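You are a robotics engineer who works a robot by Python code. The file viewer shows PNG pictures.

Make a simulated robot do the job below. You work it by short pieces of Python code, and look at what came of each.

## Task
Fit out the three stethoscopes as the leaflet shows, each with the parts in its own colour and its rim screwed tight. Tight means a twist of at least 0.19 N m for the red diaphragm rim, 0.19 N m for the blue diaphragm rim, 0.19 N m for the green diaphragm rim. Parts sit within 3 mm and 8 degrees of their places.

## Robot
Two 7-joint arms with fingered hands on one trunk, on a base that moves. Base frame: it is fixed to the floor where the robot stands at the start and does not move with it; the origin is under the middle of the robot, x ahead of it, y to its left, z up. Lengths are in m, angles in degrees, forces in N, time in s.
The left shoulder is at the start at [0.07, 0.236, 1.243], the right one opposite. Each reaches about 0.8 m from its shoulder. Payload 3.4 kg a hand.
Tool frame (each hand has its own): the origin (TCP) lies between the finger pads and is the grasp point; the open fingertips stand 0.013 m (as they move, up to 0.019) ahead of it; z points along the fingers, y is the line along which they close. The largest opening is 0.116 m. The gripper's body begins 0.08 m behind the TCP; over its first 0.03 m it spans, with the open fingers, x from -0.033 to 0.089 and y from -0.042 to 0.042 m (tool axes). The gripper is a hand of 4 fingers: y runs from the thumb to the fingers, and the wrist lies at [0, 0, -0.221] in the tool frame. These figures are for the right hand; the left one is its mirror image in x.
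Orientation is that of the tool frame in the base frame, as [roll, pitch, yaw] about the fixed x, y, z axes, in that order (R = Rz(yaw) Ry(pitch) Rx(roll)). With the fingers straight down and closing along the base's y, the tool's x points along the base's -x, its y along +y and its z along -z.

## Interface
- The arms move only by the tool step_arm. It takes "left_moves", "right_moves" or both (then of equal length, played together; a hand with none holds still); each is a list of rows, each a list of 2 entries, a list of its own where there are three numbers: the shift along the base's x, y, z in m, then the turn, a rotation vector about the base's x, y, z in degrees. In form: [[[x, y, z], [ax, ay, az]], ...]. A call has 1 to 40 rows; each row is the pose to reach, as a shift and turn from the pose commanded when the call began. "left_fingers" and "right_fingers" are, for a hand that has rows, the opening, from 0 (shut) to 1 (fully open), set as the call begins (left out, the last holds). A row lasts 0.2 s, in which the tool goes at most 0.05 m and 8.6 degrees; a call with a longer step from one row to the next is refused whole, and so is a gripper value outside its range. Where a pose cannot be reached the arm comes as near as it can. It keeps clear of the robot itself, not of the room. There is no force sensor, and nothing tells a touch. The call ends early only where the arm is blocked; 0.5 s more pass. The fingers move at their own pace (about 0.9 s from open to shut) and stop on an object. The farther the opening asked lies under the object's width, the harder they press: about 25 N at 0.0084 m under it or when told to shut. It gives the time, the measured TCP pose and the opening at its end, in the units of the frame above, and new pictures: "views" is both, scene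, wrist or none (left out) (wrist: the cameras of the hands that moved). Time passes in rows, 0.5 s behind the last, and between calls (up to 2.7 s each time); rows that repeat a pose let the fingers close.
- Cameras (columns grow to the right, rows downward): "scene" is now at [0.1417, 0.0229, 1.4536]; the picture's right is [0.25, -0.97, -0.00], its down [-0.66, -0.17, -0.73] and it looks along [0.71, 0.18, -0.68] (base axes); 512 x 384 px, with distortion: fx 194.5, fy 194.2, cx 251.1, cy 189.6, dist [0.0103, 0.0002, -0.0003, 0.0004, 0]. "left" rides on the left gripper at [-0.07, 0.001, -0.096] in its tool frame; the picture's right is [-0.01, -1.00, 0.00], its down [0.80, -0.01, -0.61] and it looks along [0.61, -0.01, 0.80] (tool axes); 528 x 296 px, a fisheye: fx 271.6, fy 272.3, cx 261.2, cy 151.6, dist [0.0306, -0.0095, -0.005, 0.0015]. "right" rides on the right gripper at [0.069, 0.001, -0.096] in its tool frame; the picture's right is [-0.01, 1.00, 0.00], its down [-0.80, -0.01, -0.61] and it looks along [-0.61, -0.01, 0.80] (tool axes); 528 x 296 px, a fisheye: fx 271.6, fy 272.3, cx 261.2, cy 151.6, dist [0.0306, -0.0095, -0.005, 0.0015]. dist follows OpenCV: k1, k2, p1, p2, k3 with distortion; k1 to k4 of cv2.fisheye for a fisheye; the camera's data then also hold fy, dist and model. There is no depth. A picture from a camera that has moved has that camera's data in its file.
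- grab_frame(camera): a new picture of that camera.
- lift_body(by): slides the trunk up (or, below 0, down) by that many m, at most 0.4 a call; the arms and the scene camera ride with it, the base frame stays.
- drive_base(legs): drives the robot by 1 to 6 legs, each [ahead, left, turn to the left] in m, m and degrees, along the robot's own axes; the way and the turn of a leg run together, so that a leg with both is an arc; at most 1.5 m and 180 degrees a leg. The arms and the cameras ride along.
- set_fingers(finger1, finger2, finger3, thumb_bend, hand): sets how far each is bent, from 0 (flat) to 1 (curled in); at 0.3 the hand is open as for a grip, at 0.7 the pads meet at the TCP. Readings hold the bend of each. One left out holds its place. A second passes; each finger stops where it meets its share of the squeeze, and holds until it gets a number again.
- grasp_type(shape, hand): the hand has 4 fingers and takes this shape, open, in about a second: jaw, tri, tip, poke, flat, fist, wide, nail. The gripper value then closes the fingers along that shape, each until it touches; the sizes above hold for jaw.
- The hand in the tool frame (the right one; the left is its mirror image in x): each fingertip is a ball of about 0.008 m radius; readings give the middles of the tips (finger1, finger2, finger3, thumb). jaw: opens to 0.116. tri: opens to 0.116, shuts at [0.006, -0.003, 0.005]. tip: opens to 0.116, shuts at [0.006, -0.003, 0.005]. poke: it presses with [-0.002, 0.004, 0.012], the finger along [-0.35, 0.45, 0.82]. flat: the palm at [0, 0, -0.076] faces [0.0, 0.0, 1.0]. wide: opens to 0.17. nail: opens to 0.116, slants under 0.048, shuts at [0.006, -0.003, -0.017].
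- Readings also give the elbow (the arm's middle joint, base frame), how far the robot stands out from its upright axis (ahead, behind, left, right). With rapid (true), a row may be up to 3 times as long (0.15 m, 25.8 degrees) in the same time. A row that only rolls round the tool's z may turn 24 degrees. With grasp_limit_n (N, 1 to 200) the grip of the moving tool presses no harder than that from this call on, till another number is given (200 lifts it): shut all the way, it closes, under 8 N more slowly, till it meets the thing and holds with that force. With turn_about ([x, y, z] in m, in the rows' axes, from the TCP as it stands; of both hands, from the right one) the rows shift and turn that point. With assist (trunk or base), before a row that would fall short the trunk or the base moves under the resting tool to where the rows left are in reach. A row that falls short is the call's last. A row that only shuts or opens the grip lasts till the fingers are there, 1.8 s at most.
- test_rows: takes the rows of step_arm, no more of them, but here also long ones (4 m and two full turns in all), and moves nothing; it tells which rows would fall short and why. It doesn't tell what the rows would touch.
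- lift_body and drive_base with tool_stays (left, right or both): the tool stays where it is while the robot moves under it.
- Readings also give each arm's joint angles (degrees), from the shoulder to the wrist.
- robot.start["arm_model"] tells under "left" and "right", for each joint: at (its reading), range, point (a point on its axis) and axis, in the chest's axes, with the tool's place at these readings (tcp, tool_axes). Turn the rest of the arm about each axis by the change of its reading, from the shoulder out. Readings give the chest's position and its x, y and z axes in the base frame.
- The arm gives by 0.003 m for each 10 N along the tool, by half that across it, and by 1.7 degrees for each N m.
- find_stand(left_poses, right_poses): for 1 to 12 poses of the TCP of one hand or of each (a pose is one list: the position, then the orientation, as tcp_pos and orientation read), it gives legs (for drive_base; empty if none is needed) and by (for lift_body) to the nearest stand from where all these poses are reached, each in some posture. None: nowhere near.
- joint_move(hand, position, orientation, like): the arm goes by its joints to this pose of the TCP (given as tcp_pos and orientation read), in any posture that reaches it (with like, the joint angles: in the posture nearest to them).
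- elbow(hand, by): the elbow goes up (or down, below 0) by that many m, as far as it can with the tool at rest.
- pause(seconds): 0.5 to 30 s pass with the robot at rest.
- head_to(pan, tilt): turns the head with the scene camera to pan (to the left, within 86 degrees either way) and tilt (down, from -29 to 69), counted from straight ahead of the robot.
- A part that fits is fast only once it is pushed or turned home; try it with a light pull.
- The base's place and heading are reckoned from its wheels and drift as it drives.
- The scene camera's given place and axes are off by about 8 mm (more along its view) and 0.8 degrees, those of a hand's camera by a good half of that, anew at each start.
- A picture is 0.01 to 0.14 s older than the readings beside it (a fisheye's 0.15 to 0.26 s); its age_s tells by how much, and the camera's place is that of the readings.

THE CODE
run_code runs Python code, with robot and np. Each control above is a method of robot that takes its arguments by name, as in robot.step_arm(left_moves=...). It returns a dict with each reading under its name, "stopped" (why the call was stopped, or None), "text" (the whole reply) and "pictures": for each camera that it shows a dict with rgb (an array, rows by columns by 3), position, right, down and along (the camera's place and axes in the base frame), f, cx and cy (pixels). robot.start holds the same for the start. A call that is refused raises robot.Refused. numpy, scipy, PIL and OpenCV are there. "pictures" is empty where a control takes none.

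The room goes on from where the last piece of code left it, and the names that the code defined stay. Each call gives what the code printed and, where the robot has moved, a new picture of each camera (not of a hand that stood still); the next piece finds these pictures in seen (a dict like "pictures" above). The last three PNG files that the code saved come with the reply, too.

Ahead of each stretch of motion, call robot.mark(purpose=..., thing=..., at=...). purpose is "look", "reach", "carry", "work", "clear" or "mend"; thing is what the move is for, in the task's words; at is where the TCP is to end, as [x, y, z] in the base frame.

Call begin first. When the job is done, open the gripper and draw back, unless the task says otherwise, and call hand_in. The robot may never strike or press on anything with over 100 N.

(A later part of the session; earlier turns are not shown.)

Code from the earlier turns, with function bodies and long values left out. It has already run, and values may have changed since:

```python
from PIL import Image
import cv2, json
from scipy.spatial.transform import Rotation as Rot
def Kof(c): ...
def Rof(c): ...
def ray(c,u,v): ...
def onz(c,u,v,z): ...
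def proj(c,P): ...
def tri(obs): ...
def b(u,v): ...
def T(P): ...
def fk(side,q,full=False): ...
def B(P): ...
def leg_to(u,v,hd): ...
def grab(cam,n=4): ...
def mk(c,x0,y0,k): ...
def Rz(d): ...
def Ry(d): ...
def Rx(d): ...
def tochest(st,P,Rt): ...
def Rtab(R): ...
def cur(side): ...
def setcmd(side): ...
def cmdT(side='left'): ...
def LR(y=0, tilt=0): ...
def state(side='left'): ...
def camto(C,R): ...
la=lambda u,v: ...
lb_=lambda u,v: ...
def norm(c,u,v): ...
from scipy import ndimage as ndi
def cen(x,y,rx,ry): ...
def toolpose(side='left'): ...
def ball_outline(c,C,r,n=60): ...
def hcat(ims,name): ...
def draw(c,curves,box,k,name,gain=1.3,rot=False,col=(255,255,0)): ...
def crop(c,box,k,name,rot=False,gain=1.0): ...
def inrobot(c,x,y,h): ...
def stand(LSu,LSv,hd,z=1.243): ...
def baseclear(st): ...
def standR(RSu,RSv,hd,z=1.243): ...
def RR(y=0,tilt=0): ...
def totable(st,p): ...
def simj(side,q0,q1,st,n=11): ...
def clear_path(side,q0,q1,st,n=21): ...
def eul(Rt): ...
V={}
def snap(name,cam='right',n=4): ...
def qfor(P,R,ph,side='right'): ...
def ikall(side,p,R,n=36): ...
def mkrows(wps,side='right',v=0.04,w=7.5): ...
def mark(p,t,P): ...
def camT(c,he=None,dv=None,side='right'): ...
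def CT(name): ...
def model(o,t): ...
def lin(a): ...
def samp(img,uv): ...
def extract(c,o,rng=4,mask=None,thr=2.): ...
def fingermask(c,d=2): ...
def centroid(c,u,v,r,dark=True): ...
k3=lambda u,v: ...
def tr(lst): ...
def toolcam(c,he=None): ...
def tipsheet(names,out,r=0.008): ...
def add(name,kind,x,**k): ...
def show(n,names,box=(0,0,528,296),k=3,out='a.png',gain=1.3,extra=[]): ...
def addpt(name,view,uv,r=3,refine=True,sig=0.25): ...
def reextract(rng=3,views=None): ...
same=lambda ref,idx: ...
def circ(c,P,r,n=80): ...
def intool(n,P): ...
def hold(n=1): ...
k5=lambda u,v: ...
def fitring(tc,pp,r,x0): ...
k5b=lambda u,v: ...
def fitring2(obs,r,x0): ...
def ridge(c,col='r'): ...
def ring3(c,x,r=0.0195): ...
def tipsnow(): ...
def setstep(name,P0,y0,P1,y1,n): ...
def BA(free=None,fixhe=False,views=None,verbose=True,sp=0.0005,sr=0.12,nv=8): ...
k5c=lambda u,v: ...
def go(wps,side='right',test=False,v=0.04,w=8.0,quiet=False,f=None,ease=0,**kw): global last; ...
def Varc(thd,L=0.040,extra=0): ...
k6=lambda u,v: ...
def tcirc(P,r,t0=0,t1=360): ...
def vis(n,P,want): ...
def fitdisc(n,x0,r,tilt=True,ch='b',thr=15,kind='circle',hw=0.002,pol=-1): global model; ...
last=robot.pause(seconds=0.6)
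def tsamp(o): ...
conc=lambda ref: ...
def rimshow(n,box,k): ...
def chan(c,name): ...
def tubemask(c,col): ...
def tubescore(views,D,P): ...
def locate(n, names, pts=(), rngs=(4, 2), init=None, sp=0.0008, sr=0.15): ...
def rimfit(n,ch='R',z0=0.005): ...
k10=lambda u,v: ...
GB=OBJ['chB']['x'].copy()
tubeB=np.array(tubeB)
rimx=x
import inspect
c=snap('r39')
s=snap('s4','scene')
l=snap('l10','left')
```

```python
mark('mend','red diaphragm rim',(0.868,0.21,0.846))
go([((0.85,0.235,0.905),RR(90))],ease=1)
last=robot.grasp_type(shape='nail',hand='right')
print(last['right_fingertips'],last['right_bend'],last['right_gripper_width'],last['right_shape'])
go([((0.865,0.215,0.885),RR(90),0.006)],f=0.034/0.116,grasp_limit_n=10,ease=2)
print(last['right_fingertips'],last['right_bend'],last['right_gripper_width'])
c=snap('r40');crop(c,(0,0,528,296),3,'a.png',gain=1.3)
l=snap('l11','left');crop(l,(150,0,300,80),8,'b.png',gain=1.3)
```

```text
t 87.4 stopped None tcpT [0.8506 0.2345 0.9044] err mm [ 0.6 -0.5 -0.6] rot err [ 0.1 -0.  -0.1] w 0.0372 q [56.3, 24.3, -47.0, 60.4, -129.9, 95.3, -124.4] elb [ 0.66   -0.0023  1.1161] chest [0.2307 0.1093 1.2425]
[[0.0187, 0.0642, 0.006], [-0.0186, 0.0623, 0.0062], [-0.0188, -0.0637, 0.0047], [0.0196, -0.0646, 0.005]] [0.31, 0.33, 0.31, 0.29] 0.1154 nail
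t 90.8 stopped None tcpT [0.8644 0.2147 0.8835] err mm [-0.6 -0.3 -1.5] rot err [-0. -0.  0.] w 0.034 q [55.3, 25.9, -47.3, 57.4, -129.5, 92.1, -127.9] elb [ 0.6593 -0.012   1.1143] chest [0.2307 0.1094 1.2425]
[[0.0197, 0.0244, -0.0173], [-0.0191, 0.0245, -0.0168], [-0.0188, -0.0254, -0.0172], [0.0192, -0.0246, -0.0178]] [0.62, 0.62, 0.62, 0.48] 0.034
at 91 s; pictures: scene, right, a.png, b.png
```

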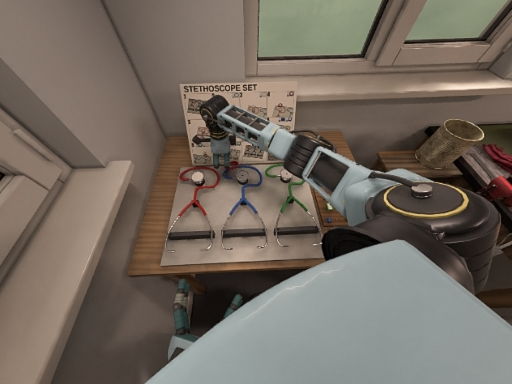

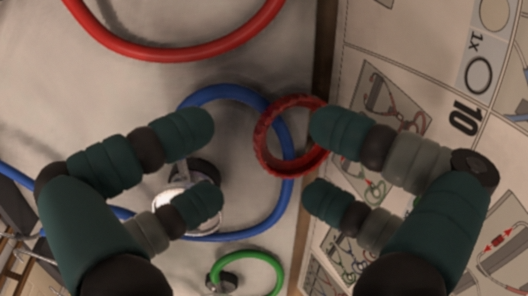

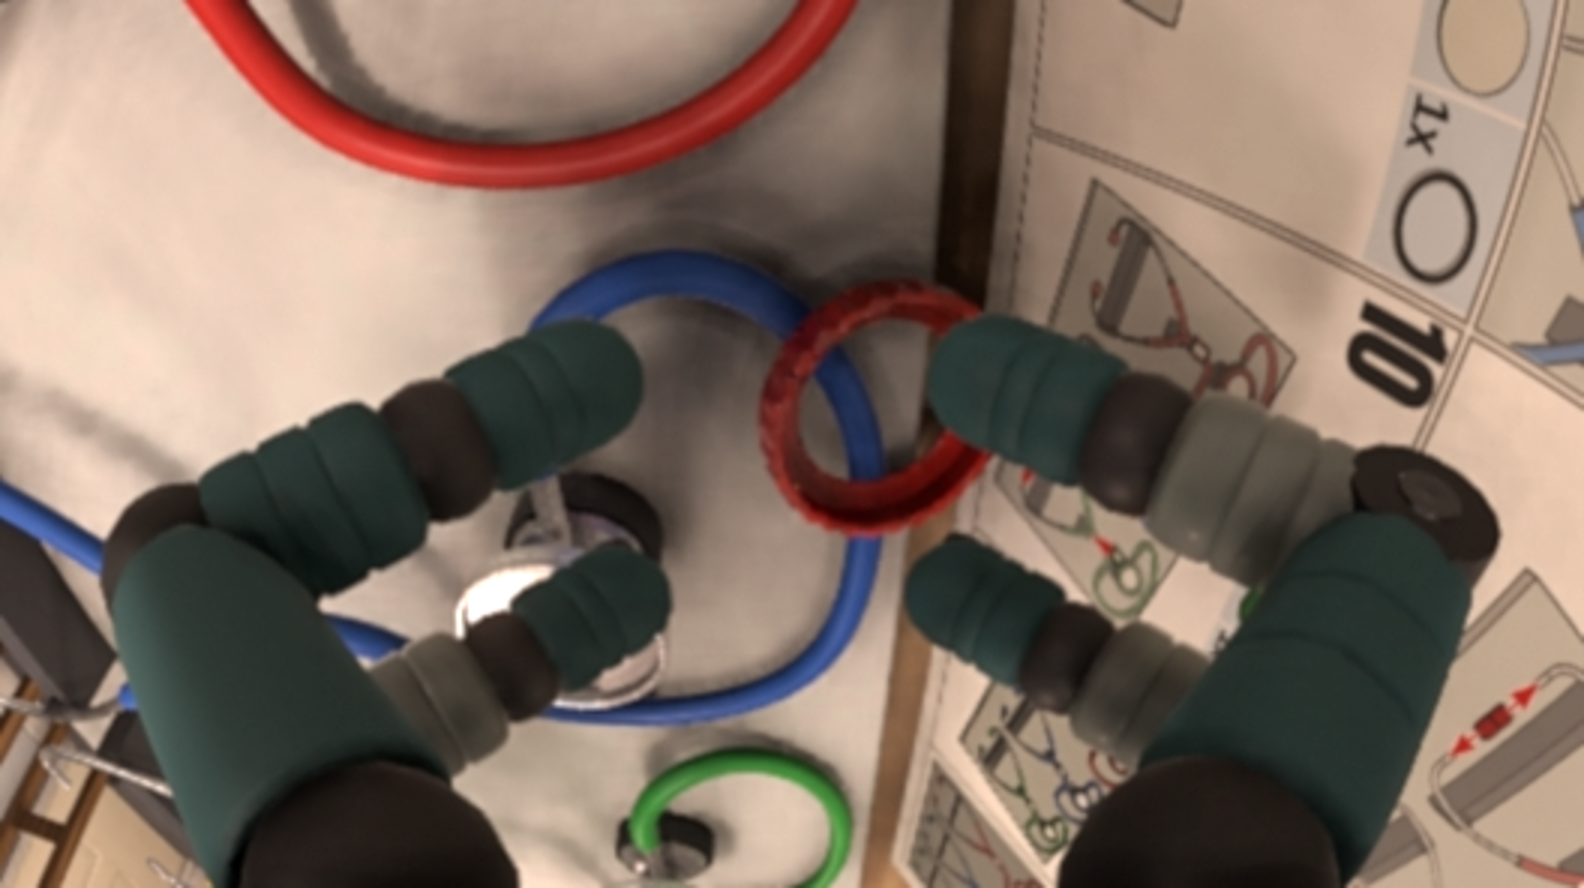

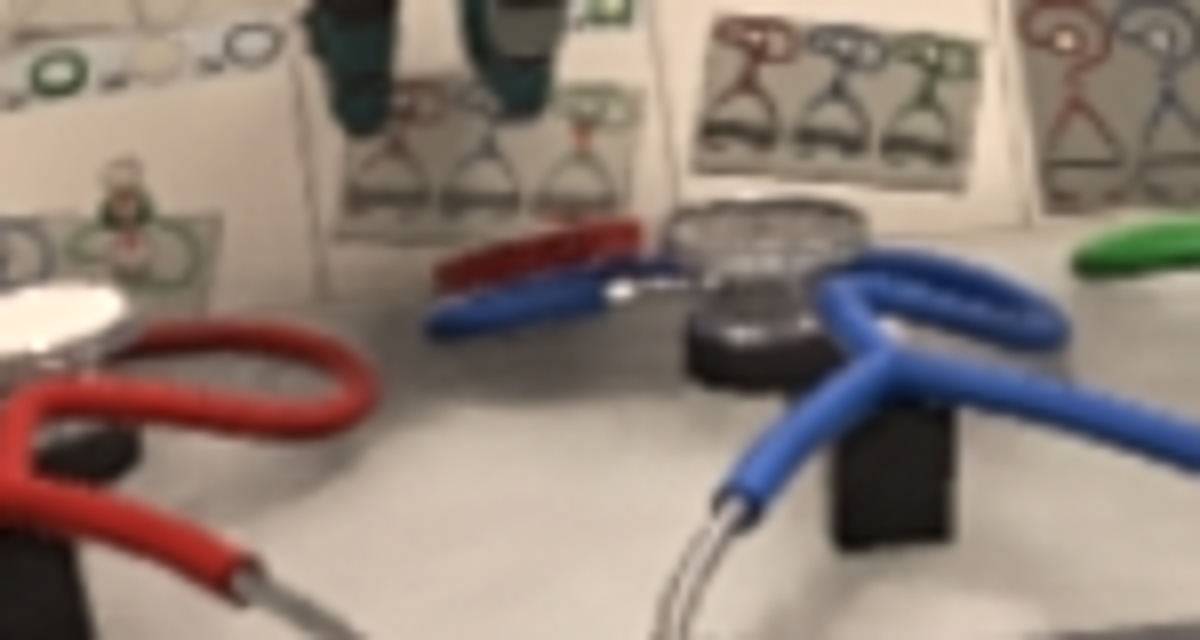

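```python
tc=toolcam(V['r40'])
def onx(c,uv,x):
    d=ray(c,uv);d=np.array(d).reshape(-1,3)[0];p=c['position'];return p+d*(x-p[0])/d[0]
k3=lambda p:(np.array(p)+.5)/3-.5
print('nail')
for nm,p,x in [('ballL',(590,372),.019),('dipL',(437,450),.019),('pipL',(185,565),.019),('ballR',(985,370),.019),('dipR',(1140,440),.019),('pipR',(1415,545),.019),('fballL',(625,590),-.019),('fdipL',(512,668),-.019),('fballR',(950,582),-.019),('fdipR',(1068,655),-.019)]:
    print(nm,np.round(onx(tc,k3(p),x)*1e3,1))
print('jaw')
for nm,p,x in [('ballL',(600,292),.019),('dipL',(510,352),.019),('pipL',(310,490),.019),('ballR',(965,290),.019),('dipR',(1055,345),.019),('pipR',(1270,470),.019),('fballL',(632,495),-.019),('fdipL',(563,570),-.019),('fballR',(942,492),-.019),('fdipR',(1012,560),-.019)]:
    print(nm,np.round(onx(tc,k3(p),x)*1e3,1))
c=CT('r40')
def rimcurves(c,x):
    R=Rot.from_rotvec([x[3],x[4],0]).as_matrix();n=R[:,2]
    y=x.copy();y[:3]=x[:3]-0.010*n
    return [ring3(c,x,0.0275),ring3(c,y,0.0275),ring3(c,y,0.0188)]
draw(c,rimcurves(c,rimx)+[proj(c,tubeB)]+[ball_outline(tc,t,0.008) for t in V['r40']['tips']],(130,60,400,260),5,'a.png',gain=1.6)
```

```text
nail
Traceback (most recent call last):
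  File "code85", line 7, in <module>
    print(nm,np.round(onx(tc,k3(p),x)*1e3,1))
                      ~~~^^^^^^^^^^^^
  File "code85", line 3, in onx
    d=ray(c,uv);d=np.array(d).reshape(-1,3)[0];p=c['position'];return p+d*(x-p[0])/d[0]
TypeError: ray() missing 1 required positional argument: 'v'
at 91 s; pictures: none, as the robot has not moved
```

```python
def onx(c,uv,x):
    d=ray(c,*uv);d=np.array(d).reshape(-1,3)[0];p=c['position'];return p+d*(x-p[0])/d[0]
print('nail')
for nm,p,x in [('ballL',(590,372),.019),('dipL',(437,450),.019),('pipL',(185,565),.019),('ballR',(985,370),.019),('dipR',(1140,440),.019),('pipR',(1415,545),.019),('fballL',(625,590),-.019),('fdipL',(512,668),-.019),('fballR',(950,582),-.019),('fdipR',(1068,655),-.019)]:
    print(nm,np.round(onx(tc,k3(p),x)*1e3,1))
print('jaw')
for nm,p,x in [('ballL',(600,292),.019),('dipL',(510,352),.019),('pipL',(310,490),.019),('ballR',(965,290),.019),('dipR',(1055,345),.019),('pipR',(1270,470),.019),('fballL',(632,495),-.019),('fdipL',(563,570),-.019),('fballR',(942,492),-.019),('fdipR',(1012,560),-.019)]:
    print(nm,np.round(onx(tc,k3(p),x)*1e3,1))
c=CT('r40')
def rimcurves(c,x):
    R=Rot.from_rotvec([x[3],x[4],0]).as_matrix();n=R[:,2]
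    y=x.copy();y[:3]=x[:3]-0.010*n
    return [ring3(c,x,0.0275),ring3(c,y,0.0275),ring3(c,y,0.0188)]
draw(c,rimcurves(c,rimx)+[proj(c,tubeB)]+[ball_outline(tc,t,0.008) for t in V['r40']['tips']],(130,60,400,260),5,'a.png',gain=1.6)
```

```text
nail
ballL [ 19.  -22.6 -13.5]
dipL [ 19.  -37.2 -28.5]
pipL [ 19.  -61.2 -47.4]
ballR [ 19.   24.6 -14.5]
dipR [ 19.   39.3 -28.8]
pipR [ 19.   66.3 -47.6]
fballL [-19.  -23.6 -13.2]
fdipL [-19.  -37.8 -28.4]
fballR [-19.   24.9 -12.6]
fdipR [-19.   39.7 -27.6]
jaw
ballL [ 19.  -25.5   8.5]
dipL [ 19.  -34.4  -7.8]
pipL [ 19.  -50.6 -35.3]
ballR [19.  26.4  7.1]
dipR [19.  35.2 -8.4]
pipR [ 19.   53.4 -34.5]
fballL [-19.  -25.6   8.8]
fdipL [-19.  -34.1  -9.1]
fballR [-19.   26.9   8.3]
fdipR [-19.   35.5  -8.4]
at 91 s; pictures: a.png
```

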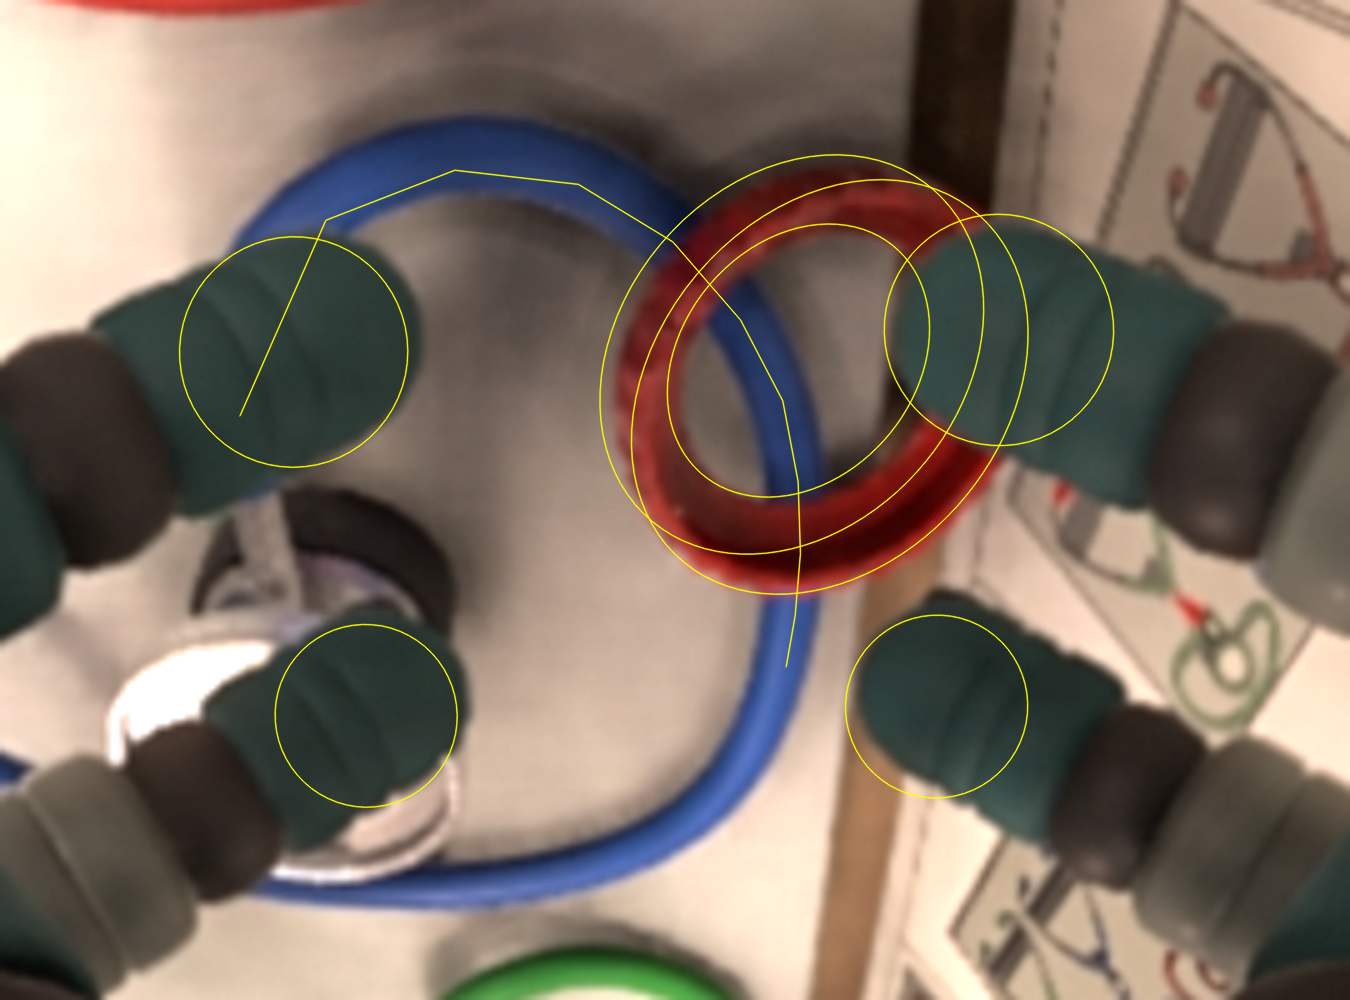

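```python
from scipy.optimize import minimize
def rimmask(c,x,box,k=4,ro=0.0275,ri=0.0248,rh=0.0188,H=0.010,tf=0.0015):
    # x: centre of the skirt's open end, rotvec xy (z axis = direction in which the skirt opens)
    R=Rot.from_rotvec([x[3],x[4],0]).as_matrix() if len(x)==5 else x[3]
    C=np.array(x[:3],float);t=np.linspace(0,2*np.pi,49)
    prof=[(ro,0),(ro,-H),(rh,-H),(rh,-H+tf),(ri,-H+tf),(ri,0),(ro,0)]
    Q=[((proj(c,C+np.stack([r*np.cos(t),r*np.sin(t),z+0*t],1)@R.T)-box[:2]+.5)*k-.5) for r,z in prof]
    im=np.zeros(((box[3]-box[1])*k,(box[2]-box[0])*k),np.uint8)
    for a_,b_ in zip(Q[:-1],Q[1:]):
        for i in range(48): cv2.fillConvexPoly(im,np.round(np.array([a_[i],a_[i+1],b_[i+1],b_[i]])*16).astype(np.int32),255,cv2.LINE_8,4)
    return cv2.resize(im,(box[2]-box[0],box[3]-box[1]),interpolation=cv2.INTER_AREA)/255.
def colsoft(c,col):
    a=c['rgbf']+1
    if col=='R': return np.clip((a[...,0]/a[...,1]-1.35)/0.75,0,1)
    if col=='B': return np.clip((a[...,2]/a[...,0]-0.95)/0.6,0,1)
    if col=='G': return np.clip((a[...,1]/np.maximum(a[...,0],a[...,2])-1.0)/0.4,0,1)
def fitrim(vs,x0,col='R',**kw):
    data=[]
    for c,box in vs:
        s_=colsoft(c,col)[box[1]:box[3],box[0]:box[2]];m=~fingermask(c,1)[box[1]:box[3],box[0]:box[2]];data.append((c,box,s_,m))
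    sc=np.array([1e-3]*3+[0.03]*2)
    def res(y): return np.concatenate([((ndi.gaussian_filter(rimmask(c,x0+y*sc,box,**kw),0.7)-s_)*m).ravel() for c,box,s_,m in data])
    y=np.zeros(5)
    for it in range(12):
        r0=res(y);J=np.stack([(res(y+0.3*e)-res(y-0.3*e))/0.6 for e in np.eye(5)],1);d=-np.linalg.solve(J.T@J+1e-1*np.eye(5),J.T@r0);y=y+np.clip(d,-2,2)
        if np.abs(d).max()<0.03: break
    x=x0+y*sc;print('rim',np.round(x,4),'n',np.round(Rot.from_rotvec([x[3],x[4],0]).as_matrix()[:,2],3),'cost',round((res(y)**2).sum(),1));return x
vs=[(CT('r39'),(205,210,280,265)),(CT('r40'),(245,85,340,185))]
rimx2=fitrim(vs,rimx.copy())
x3=fitrim(vs[1:],rimx2.copy())
a_=draw(vs[0][0],rimcurves(vs[0][0],rimx2),(190,180,300,290),7,None,gain=1.4);b_=draw(vs[1][0],rimcurves(vs[1][0],rimx2),(235,80,345,190),7,None,gain=1.6)
Image.fromarray(np.hstack([np.array(a_),np.array(b_)])).save('a.png')
```

```text
rim [ 0.8876  0.1895  0.8473 -0.1209  0.3858] n [0.375 0.118 0.919] cost 257.0
rim [ 0.8878  0.1896  0.8471 -0.1282  0.3826] n [0.372 0.125 0.92 ] cost 143.4
at 91 s; pictures: a.png
```

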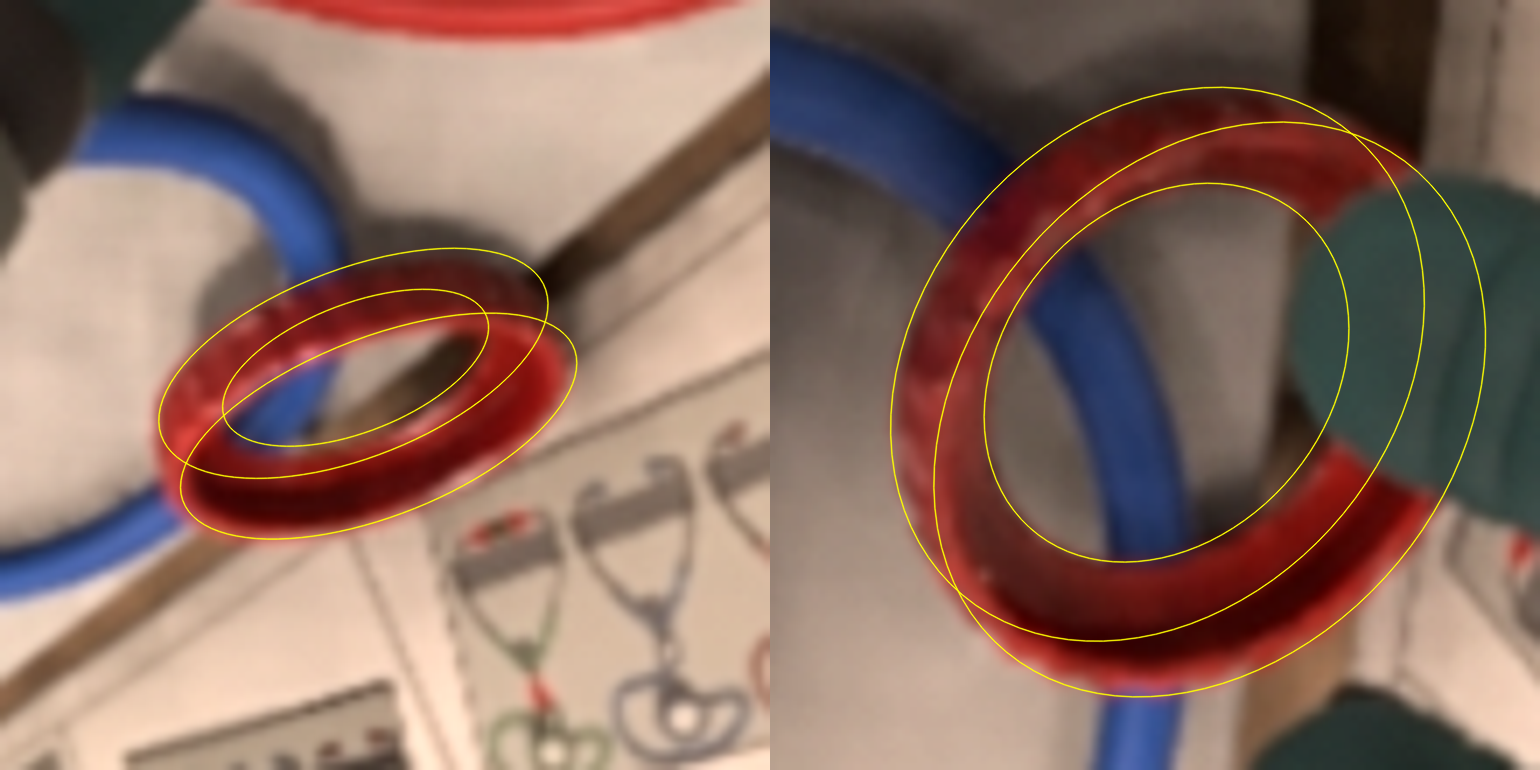

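```python
c=CT('r40')
# plate edge, leaflet foot
for nm,p,z in [('plate edge',(948,10),.827),('plate edge',(935,280),.827),('plate edge',(868,800),.827),('foot',(1015,10),.82),('foot',(990,300),.82),('foot',(905,800),.82)]:
    print(nm,np.round(onz(c,*k3(p),z),4))
print(tr([('r40',k3((1395,365))),('r39',k3((1010,875)))]))
def fingers(w,shape='jaw',pairs=(1,-1)):
    # spheres (x,y,z,r,id) in the tool frame
    S=[]
    prof={'jaw':[(0,0.005,.008),(.0085,-.0095,.0085),(.025,-.035,.0105)],'nail':[(0,-.017,.008),(.014,-.029,.0085),(.039,-.047,.0105)]}[shape]
    for px in pairs:
        for sy in (1,-1):
            y0=w/2+.008;J=[np.array([px*.019,sy*(y0+a),z,r]) for a,z,r in prof]+[np.array([px*.019,sy*.03,-.085,.013])]
            for a_,b_ in zip(J[:-1],J[1:]):
                for t in np.linspace(0,1,8): S.append(np.r_[a_+(b_-a_)*t,px,sy])
            for dx in (-.003,.003): S.append([px*.019+dx,sy*(y0+(.002 if shape=='jaw' else 0)),prof[0][1]+.008,.003,px,sy])
    return np.array(S)
from scipy.interpolate import interp1d
tb=np.vstack([tubeB,[[0.8143,0.165,0.853]]]);tb[5:10,1]+=0.001
TB=interp1d(np.arange(len(tb)),tb,axis=0,kind='quadratic')(np.linspace(0,len(tb)-1,200))
def sd_cyl(P,C,r,z0,z1):
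    d=np.stack([np.hypot(P[:,0]-C[0],P[:,1]-C[1])-r,np.abs(P[:,2]-(z0+z1)/2)-(z1-z0)/2],1)
    return np.minimum(d.max(1),0)+np.linalg.norm(np.maximum(d,0),axis=1)
def sd_rim(P,x):
    R=Rot.from_rotvec([x[3],x[4],0]).as_matrix();q=(P-x[:3])@R;r=np.hypot(q[:,0],q[:,1]);z=q[:,2]
    def bx(r0,r1,z0,z1):
        d=np.stack([np.abs(r-(r0+r1)/2)-(r1-r0)/2,np.abs(z-(z0+z1)/2)-(z1-z0)/2],1);return np.minimum(d.max(1),0)+np.linalg.norm(np.maximum(d,0),axis=1)
    return np.minimum(bx(.0248,.0275,-.01,0),bx(.0188,.0275,-.01,-.0085))
def clear(P,R,w,shape='jaw'):
    S=fingers(w,shape);X=np.array(P)+S[:,:3]@R.T;r=S[:,3];o={}
    o['tube']=np.linalg.norm(X[:,None]-TB[None],axis=2).min(1)-.0045-r
    o['chest']=sd_cyl(X,GB,.0248,.856,.868)-r
    o['plate']=X[:,2]-.827-r
    o['leaf']=((0.916-X[:,0])*np.cos(np.radians(25))+(X[:,2]-.82)*np.sin(np.radians(25)))-r
    o['rim']=sd_rim(X,rimx2)-r
    return {k:(round(v.min()*1e3,1),tuple(S[v.argmin(),4:].astype(int).tolist())) for k,v in o.items()}
def Rsc(y,a,b): return RR(y)@Rx(a)@Ry(b)
R1=Rsc(75,-12,8)
print(np.round(R1,3))
for px in (1,-1):
    for sy in (1,-1): print(px,sy,np.round(R1@np.array([px*.019,sy*.02,.005])*1e3,1))
```

```text
plate edge [0.8951 0.2673 0.827 ]
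plate edge [0.896  0.2117 0.827 ]
plate edge [ 0.8936 -0.0008  0.827 ]
foot [0.9097 0.2674 0.82  ]
foot [0.9104 0.2036 0.82  ]
foot [ 0.9101 -0.0151  0.82  ]
(array([0.9503, 0.2355, 0.8993]), [[-1.0, 0.5], [0.6, 0.1]])
[[ 0.228  0.945  0.235]
 [ 0.964 -0.253  0.081]
 [ 0.136  0.208 -0.969]]
1 1 [24.4 13.7  1.9]
1 -1 [-13.4  23.8  -6.4]
-1 1 [ 15.7 -23.   -3.3]
-1 -1 [-22.1 -12.8 -11.6]
at 91 s; pictures: none, as the robot has not moved
```

```python
def clear(P,R,w,shape='jaw'):
    S=fingers(w,shape);X=np.array(P)+S[:,:3]@R.T;r=S[:,3];o={}
    o['tube']=np.linalg.norm(X[:,None]-TB[None],axis=2).min(1)-.0045-r
    o['chest']=sd_cyl(X,GB,.0248,.856,.868)-r
    o['plate']=X[:,2]-.827-r
    o['leaf']=((0.910-X[:,0])*np.cos(np.radians(26))+(X[:,2]-.82)*np.sin(np.radians(26)))-r
    o['rim']=sd_rim(X,rimx2)-r
    return {k:(round(float(v.min())*1e3,1),tuple(S[v.argmin(),4:].astype(int).tolist())) for k,v in o.items()}
def fromouter(Po,R,w): return np.array(Po)-R@np.array([-.019,-(w/2+.008),.005])
for (y,a,b) in [(75,-12,8),(80,-12,10),(80,-10,12),(72,-12,5)]:
    R1=Rsc(y,a,b);print(y,a,b)
    for Po,w in [((0.848,0.195,0.860),.026),((0.848,0.195,0.850),.026),((0.848,0.195,0.841),.026),((0.856,0.193,0.8415),.016),((0.863,0.191,0.843),.008),((0.867,0.190,0.849),0)]:
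        P=fromouter(Po,R1,w);print(np.round(P,4),w,clear(P,R1,w))
print(clear((0.855,0.213,0.895),Rsc(75,-12,8),0.116))
```

```text
75 -12 8
[0.871  0.2076 0.8718] 0.026 {'tube': (13.9, (1, -1)), 'chest': (22.5, (-1, -1)), 'plate': (21.4, (-1, -1)), 'leaf': (25.9, (1, 1)), 'rim': (6.4, (-1, -1))}
[0.871  0.2076 0.8618] 0.026 {'tube': (7.3, (1, -1)), 'chest': (20.0, (-1, -1)), 'plate': (11.4, (-1, -1)), 'leaf': (21.5, (1, 1)), 'rim': (3.0, (-1, -1))}
[0.871  0.2076 0.8528] 0.026 {'tube': (1.5, (-1, -1)), 'chest': (18.8, (-1, -1)), 'plate': (2.4, (-1, -1)), 'leaf': (17.5, (1, 1)), 'rim': (4.6, (-1, -1))}
[0.8743 0.2069 0.8523] 0.016 {'tube': (1.2, (-1, 1)), 'chest': (18.1, (-1, -1)), 'plate': (2.9, (-1, -1)), 'leaf': (18.1, (1, 1)), 'rim': (-1.9, (-1, -1))}
[0.8775 0.2059 0.8529] 0.008 {'tube': (0.9, (-1, 1)), 'chest': (18.2, (-1, -1)), 'plate': (4.4, (-1, -1)), 'leaf': (18.6, (1, 1)), 'rim': (-7.8, (-1, -1))}
[0.8777 0.2059 0.8581] 0 {'tube': (1.1, (-1, -1)), 'chest': (20.7, (-1, -1)), 'plate': (10.4, (-1, -1)), 'leaf': (23.7, (1, 1)), 'rim': (-9.4, (-1, -1))}
80 -12 10
[0.8696 0.2093 0.8724] 0.026 {'tube': (14.2, (1, -1)), 'chest': (20.4, (-1, -1)), 'plate': (21.4, (-1, -1)), 'leaf': (29.2, (1, 1)), 'rim': (6.4, (-1, -1))}
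[0.8696 0.2093 0.8624] 0.026 {'tube': (7.3, (1, -1)), 'chest': (17.0, (-1, -1)), 'plate': (11.4, (-1, -1)), 'leaf': (24.8, (1, 1)), 'rim': (3.0, (-1, -1))}
[0.8696 0.2093 0.8534] 0.026 {'tube': (1.3, (-1, -1)), 'chest': (14.9, (-1, -1)), 'plate': (2.4, (-1, -1)), 'leaf': (20.9, (1, 1)), 'rim': (4.6, (-1, -1))}
[0.8728 0.2082 0.8529] 0.016 {'tube': (2.0, (-1, 1)), 'chest': (13.9, (-1, -1)), 'plate': (2.9, (-1, -1)), 'leaf': (21.6, (1, 1)), 'rim': (-1.8, (-1, -1))}
[0.876  0.2068 0.8535] 0.008 {'tube': (1.4, (-1, 1)), 'chest': (14.2, (-1, -1)), 'plate': (4.4, (-1, -1)), 'leaf': (22.2, (1, 1)), 'rim': (-7.8, (-1, -1))}
[0.8761 0.2065 0.8587] 0 {'tube': (1.3, (-1, -1)), 'chest': (17.2, (-1, -1)), 'plate': (10.4, (-1, -1)), 'leaf': (27.4, (1, 1)), 'rim': (-9.4, (-1, -1))}
80 -10 12
[0.8699 0.209  0.8724] 0.026 {'tube': (15.2, (1, -1)), 'chest': (20.0, (-1, -1)), 'plate': (21.3, (-1, -1)), 'leaf': (29.1, (1, 1)), 'rim': (6.4, (-1, -1))}
[0.8699 0.209  0.8624] 0.026 {'tube': (8.0, (1, -1)), 'chest': (16.2, (-1, -1)), 'plate': (11.3, (-1, -1)), 'leaf': (24.8, (1, 1)), 'rim': (3.0, (-1, -1))}
[0.8699 0.209  0.8534] 0.026 {'tube': (2.3, (-1, -1)), 'chest': (13.7, (-1, -1)), 'plate': (2.3, (-1, -1)), 'leaf': (20.8, (1, 1)), 'rim': (4.6, (-1, -1))}
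[0.8731 0.2078 0.853 ] 0.016 {'tube': (1.2, (-1, 1)), 'chest': (12.9, (-1, -1)), 'plate': (2.8, (-1, -1)), 'leaf': (21.8, (1, 1)), 'rim': (-1.9, (-1, -1))}
[0.8762 0.2065 0.8538] 0.008 {'tube': (0.7, (-1, 1)), 'chest': (13.4, (-1, -1)), 'plate': (4.3, (-1, -1)), 'leaf': (22.5, (1, 1)), 'rim': (-8.0, (-1, -1))}
[0.8763 0.2062 0.8591] 0 {'tube': (1.4, (-1, -1)), 'chest': (16.8, (-1, -1)), 'plate': (10.3, (-1, -1)), 'leaf': (27.9, (1, 1)), 'rim': (-9.5, (-1, -1))}
72 -12 5
[0.8719 0.2067 0.8709] 0.026 {'tube': (12.8, (1, -1)), 'chest': (24.3, (-1, -1)), 'plate': (21.5, (-1, -1)), 'leaf': (23.3, (1, 1)), 'rim': (6.4, (-1, -1))}
[0.8719 0.2067 0.8609] 0.026 {'tube': (6.7, (1, -1)), 'chest': (22.6, (-1, -1)), 'plate': (11.5, (-1, -1)), 'leaf': (18.9, (1, 1)), 'rim': (3.0, (-1, -1))}
[0.8719 0.2067 0.8519] 0.026 {'tube': (1.7, (-1, -1)), 'chest': (22.0, (-1, -1)), 'plate': (2.5, (-1, -1)), 'leaf': (14.9, (1, 1)), 'rim': (3.3, (1, 1))}
[0.8753 0.2062 0.8513] 0.016 {'tube': (0.8, (-1, 1)), 'chest': (21.5, (-1, -1)), 'plate': (3.0, (-1, -1)), 'leaf': (15.4, (1, 1)), 'rim': (-1.9, (-1, -1))}
[0.8786 0.2054 0.852 ] 0.008 {'tube': (0.6, (-1, 1)), 'chest': (21.8, (-1, -1)), 'plate': (4.5, (-1, -1)), 'leaf': (15.8, (1, 1)), 'rim': (-7.9, (-1, -1))}
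[0.8788 0.2056 0.8572] 0 {'tube': (1.1, (-1, -1)), 'chest': (24.0, (-1, -1)), 'plate': (10.5, (-1, -1)), 'leaf': (20.7, (1, 1)), 'rim': (-9.5, (-1, -1))}
{'tube': (24.0, (-1, -1)), 'chest': (39.5, (-1, -1)), 'plate': (35.3, (-1, -1)), 'leaf': (16.3, (1, 1)), 'rim': (49.1, (-1, 1))}
at 91 s; pictures: none, as the robot has not moved
```

```python
R1=Rsc(77,-11,10)
print(clear((0.863,0.211,0.893),R1,0.116))
go([((0.863,0.211,0.893),R1,0.02,7)])
last=robot.grasp_type(shape='jaw',hand='right')
P1=fromouter((0.848,0.194,0.858),R1,0.026)
go([((0.865,0.210,0.888),R1,0.002),(P1,R1,0.008)],f=0.026/0.116,grasp_limit_n=10,ease=2)
print(last['right_fingertips']);print(np.round(tipsnow(),4))
c=snap('r41');c=CT('r41')
draw(c,rimcurves(c,rimx2)+[proj(c,TB)],(0,0,528,296),3,'a.png',gain=1.5)
```

```text
{'tube': (16.1, (-1, -1)), 'chest': (33.2, (-1, -1)), 'plate': (33.7, (-1, -1)), 'leaf': (8.3, (1, 1)), 'rim': (49.1, (-1, 1))}
t 92.0 stopped None tcpT [0.864  0.2103 0.8935] err mm [ 1.  -0.7  0.5] rot err [ 0.06 -0.15 -0.15] w 0.0343 q [43.3, 35.0, -42.3, 81.0, -136.9, 84.5, -107.3] elb [ 0.6442 -0.0708  1.0888] chest [0.2305 0.109  1.2427]
t 94.8 stopped None tcpT [0.8695 0.2072 0.8707] err mm [-1.1  0.1  0.6] rot err [-0.04 -0.13 -0.15] w 0.0258 q [42.7, 34.3, -43.2, 76.8, -137.1, 80.8, -109.2] elb [ 0.64   -0.066   1.0829] chest [0.2306 0.1091 1.2427]
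[[0.0194, 0.0208, 0.0053], [-0.0191, 0.0219, 0.0052], [-0.019, -0.022, 0.0048], [0.0185, -0.0205, 0.0056]]
[[0.8951 0.222  0.873 ]
 [0.8885 0.1844 0.866 ]
 [0.8466 0.1942 0.858 ]
 [0.8549 0.2303 0.865 ]]
at 95 s; pictures: scene, right, a.png
```

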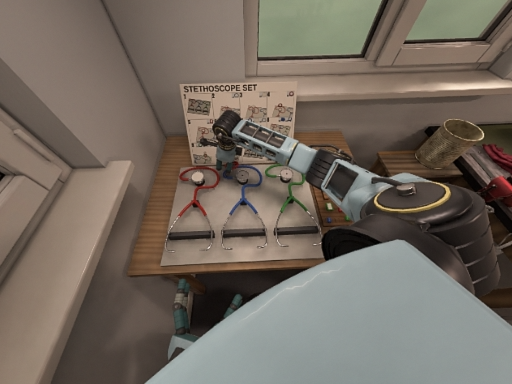

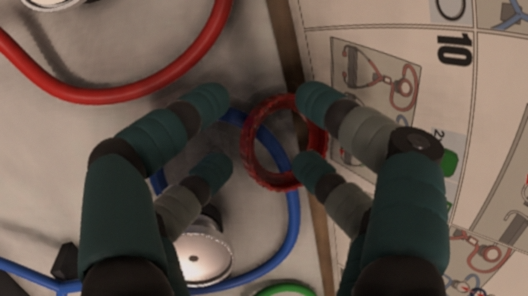

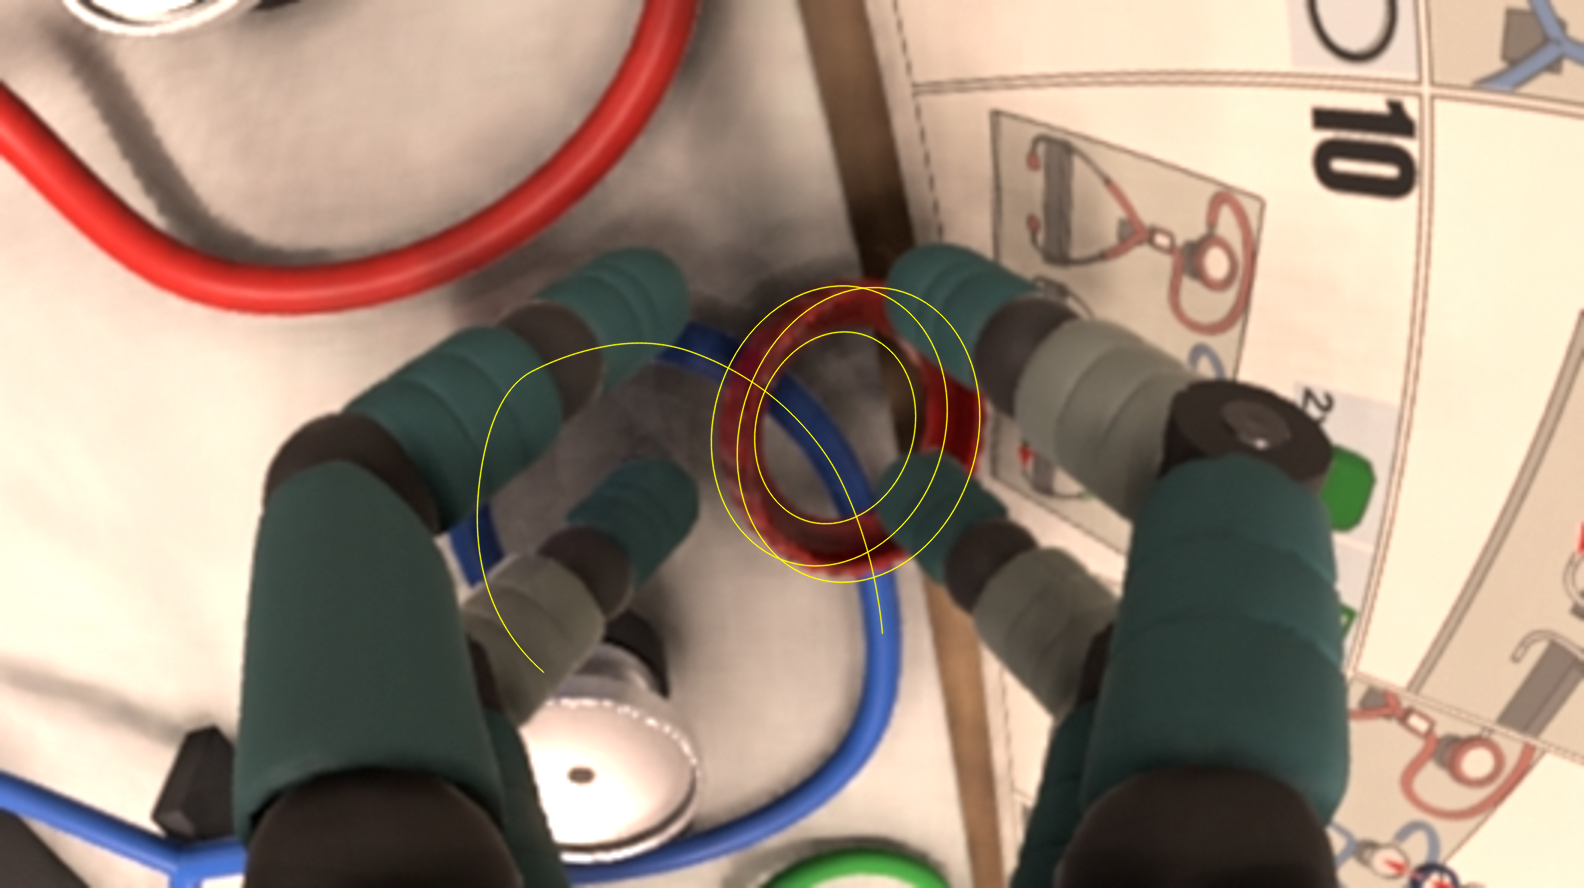

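```python
Pa=fromouter((0.8505,0.194,0.8415),R1,0.026)
print(clear(Pa,R1,0.026))
go([(Pa,R1,0.006)],ease=1)
print(np.round(tipsnow(),4))
c=snap('r42');a_=crop(c,(150,50,380,230),4,None,gain=1.8)
Pb=fromouter((0.8585,0.192,0.842),R1,0.016)
Pc=fromouter((0.8645,0.191,0.8445),R1,0.008)
Pd=fromouter((0.868,0.190,0.851),R1,0.0)
print(np.round([Pa,Pb,Pc,Pd],4))
go([(Pb,R1),(Pc,R1,0.002),(Pd,R1,0.003),(Pd+[0,0,0.003],R1,0.002)],f=0.0,grasp_limit_n=3)
print(last['right_fingertips'])
c=snap('r43');b_=crop(c,(150,50,380,230),4,None,gain=1.8)
hcat([a_,b_],'a.png')
```

```text
{'tube': (3.9, (-1, -1)), 'chest': (15.8, (-1, -1)), 'plate': (2.9, (-1, -1)), 'leaf': (16.9, (1, 1)), 'rim': (2.3, (-1, -1))}
t 95.8 stopped None tcpT [0.8725 0.2077 0.8536] err mm [-0.6  0.6  0. ] rot err [-0.04 -0.13 -0.15] w 0.0252 q [42.3, 33.4, -44.0, 73.9, -137.5, 78.2, -110.1] elb [ 0.6401 -0.0652  1.079 ] chest [0.2307 0.1091 1.2427]
[[0.897  0.2215 0.856 ]
 [0.8916 0.1846 0.85  ]
 [0.8497 0.1944 0.842 ]
 [0.8571 0.2308 0.848 ]]
[[0.8731 0.2071 0.8536]
 [0.8763 0.2062 0.8531]
 [0.8785 0.2061 0.8549]
 [0.8781 0.206  0.8606]]
t 97.7 stopped None tcpT [0.8776 0.2058 0.8642] err mm [-0.5 -0.1  0.6] rot err [-0.04 -0.13 -0.15] w 0.0 q [43.4, 33.8, -43.8, 74.0, -136.8, 79.1, -110.5] elb [ 0.6404 -0.0654  1.0851] chest [0.2306 0.1091 1.2427]
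[[0.0191, 0.0067, 0.0058], [-0.0195, 0.0032, 0.0025], [-0.0188, -0.0043, 0.0024], [0.0192, -0.0042, 0.0057]]
at 98 s; pictures: scene, right, a.png
```

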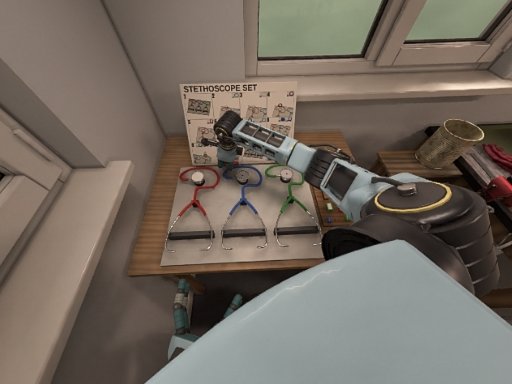

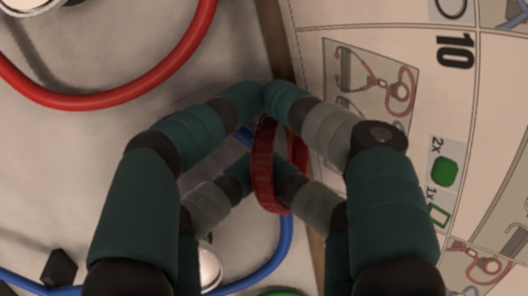

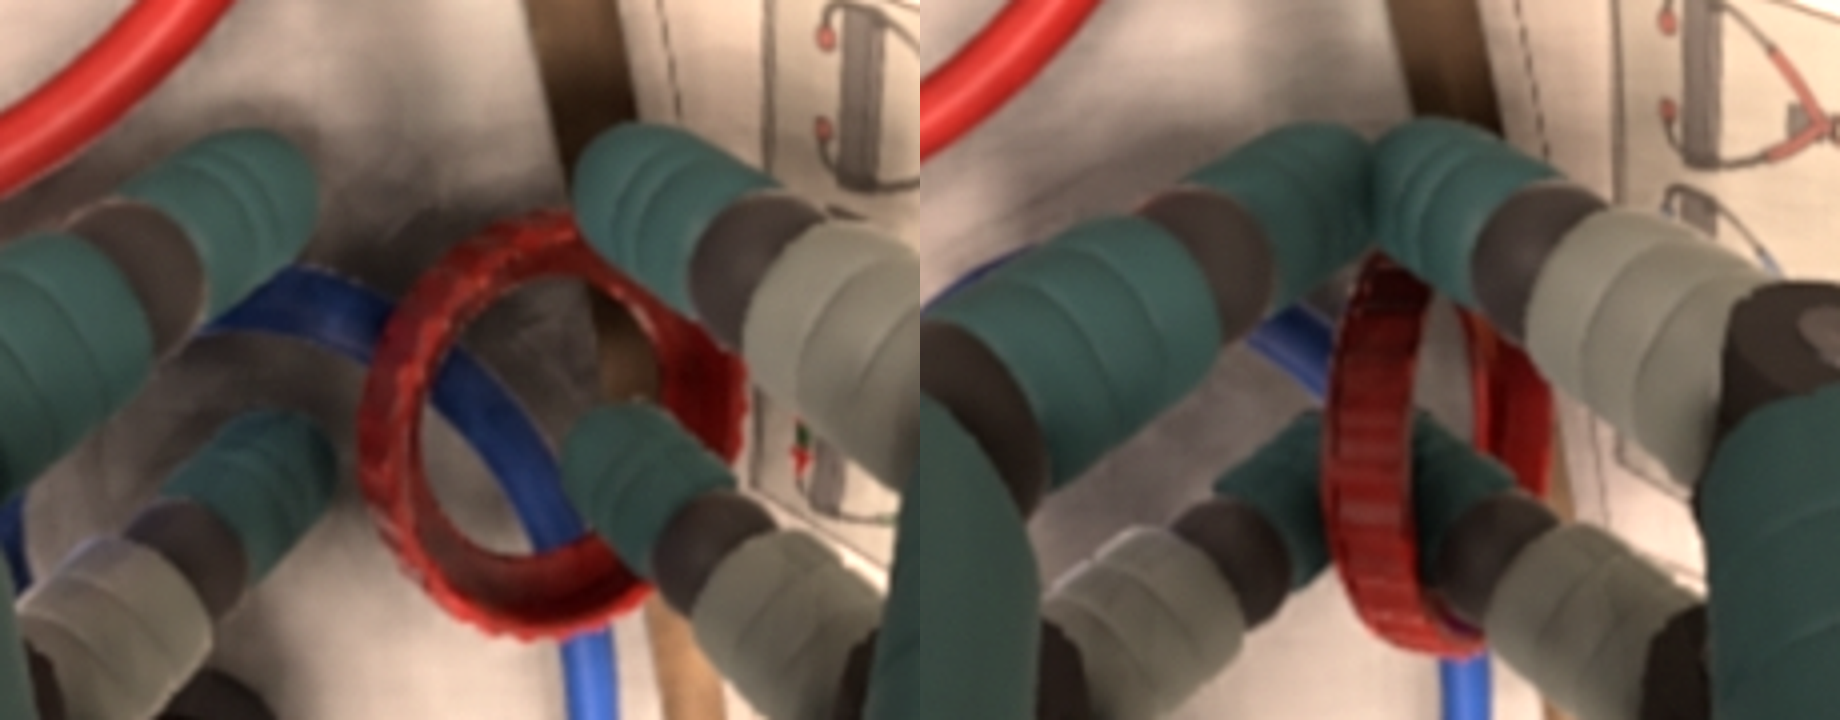

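```python
mark('mend','red diaphragm rim',(0.705,0.236,0.895))
go([((0.878,0.206,0.885),R1,0.01),((0.868,0.208,0.915),R1,0.015),((0.84,0.213,0.928),Rsc(80,-8,8),0.02),((0.73,0.233,0.925),RR(90),0.025),((0.705,0.236,0.905),RR(90),0.015)],ease=2)
print(last['right_fingertips'])
c=snap('r44');crop(c,(0,0,528,296),3,'a.png',gain=1.4)
l=snap('l12','left');crop(l,(120,0,320,120),7,'b.png',gain=1.3)
```

```text
t 101.5 stopped None tcpT [0.7051 0.2361 0.9052] err mm [0.1 0.1 0.2] rot err [ 0.2 -0.1 -0.2] w 0.0 q [45.1, 33.8, -53.8, 98.8, -125.2, 100.8, -96.9] elb [ 0.6463 -0.0618  1.0853] chest [0.2303 0.1093 1.2428]
[[0.0191, 0.0067, 0.0058], [-0.0195, 0.0032, 0.0025], [-0.0188, -0.0043, 0.0024], [0.0192, -0.0042, 0.0057]]
at 102 s; pictures: scene, right, a.png, b.png
```

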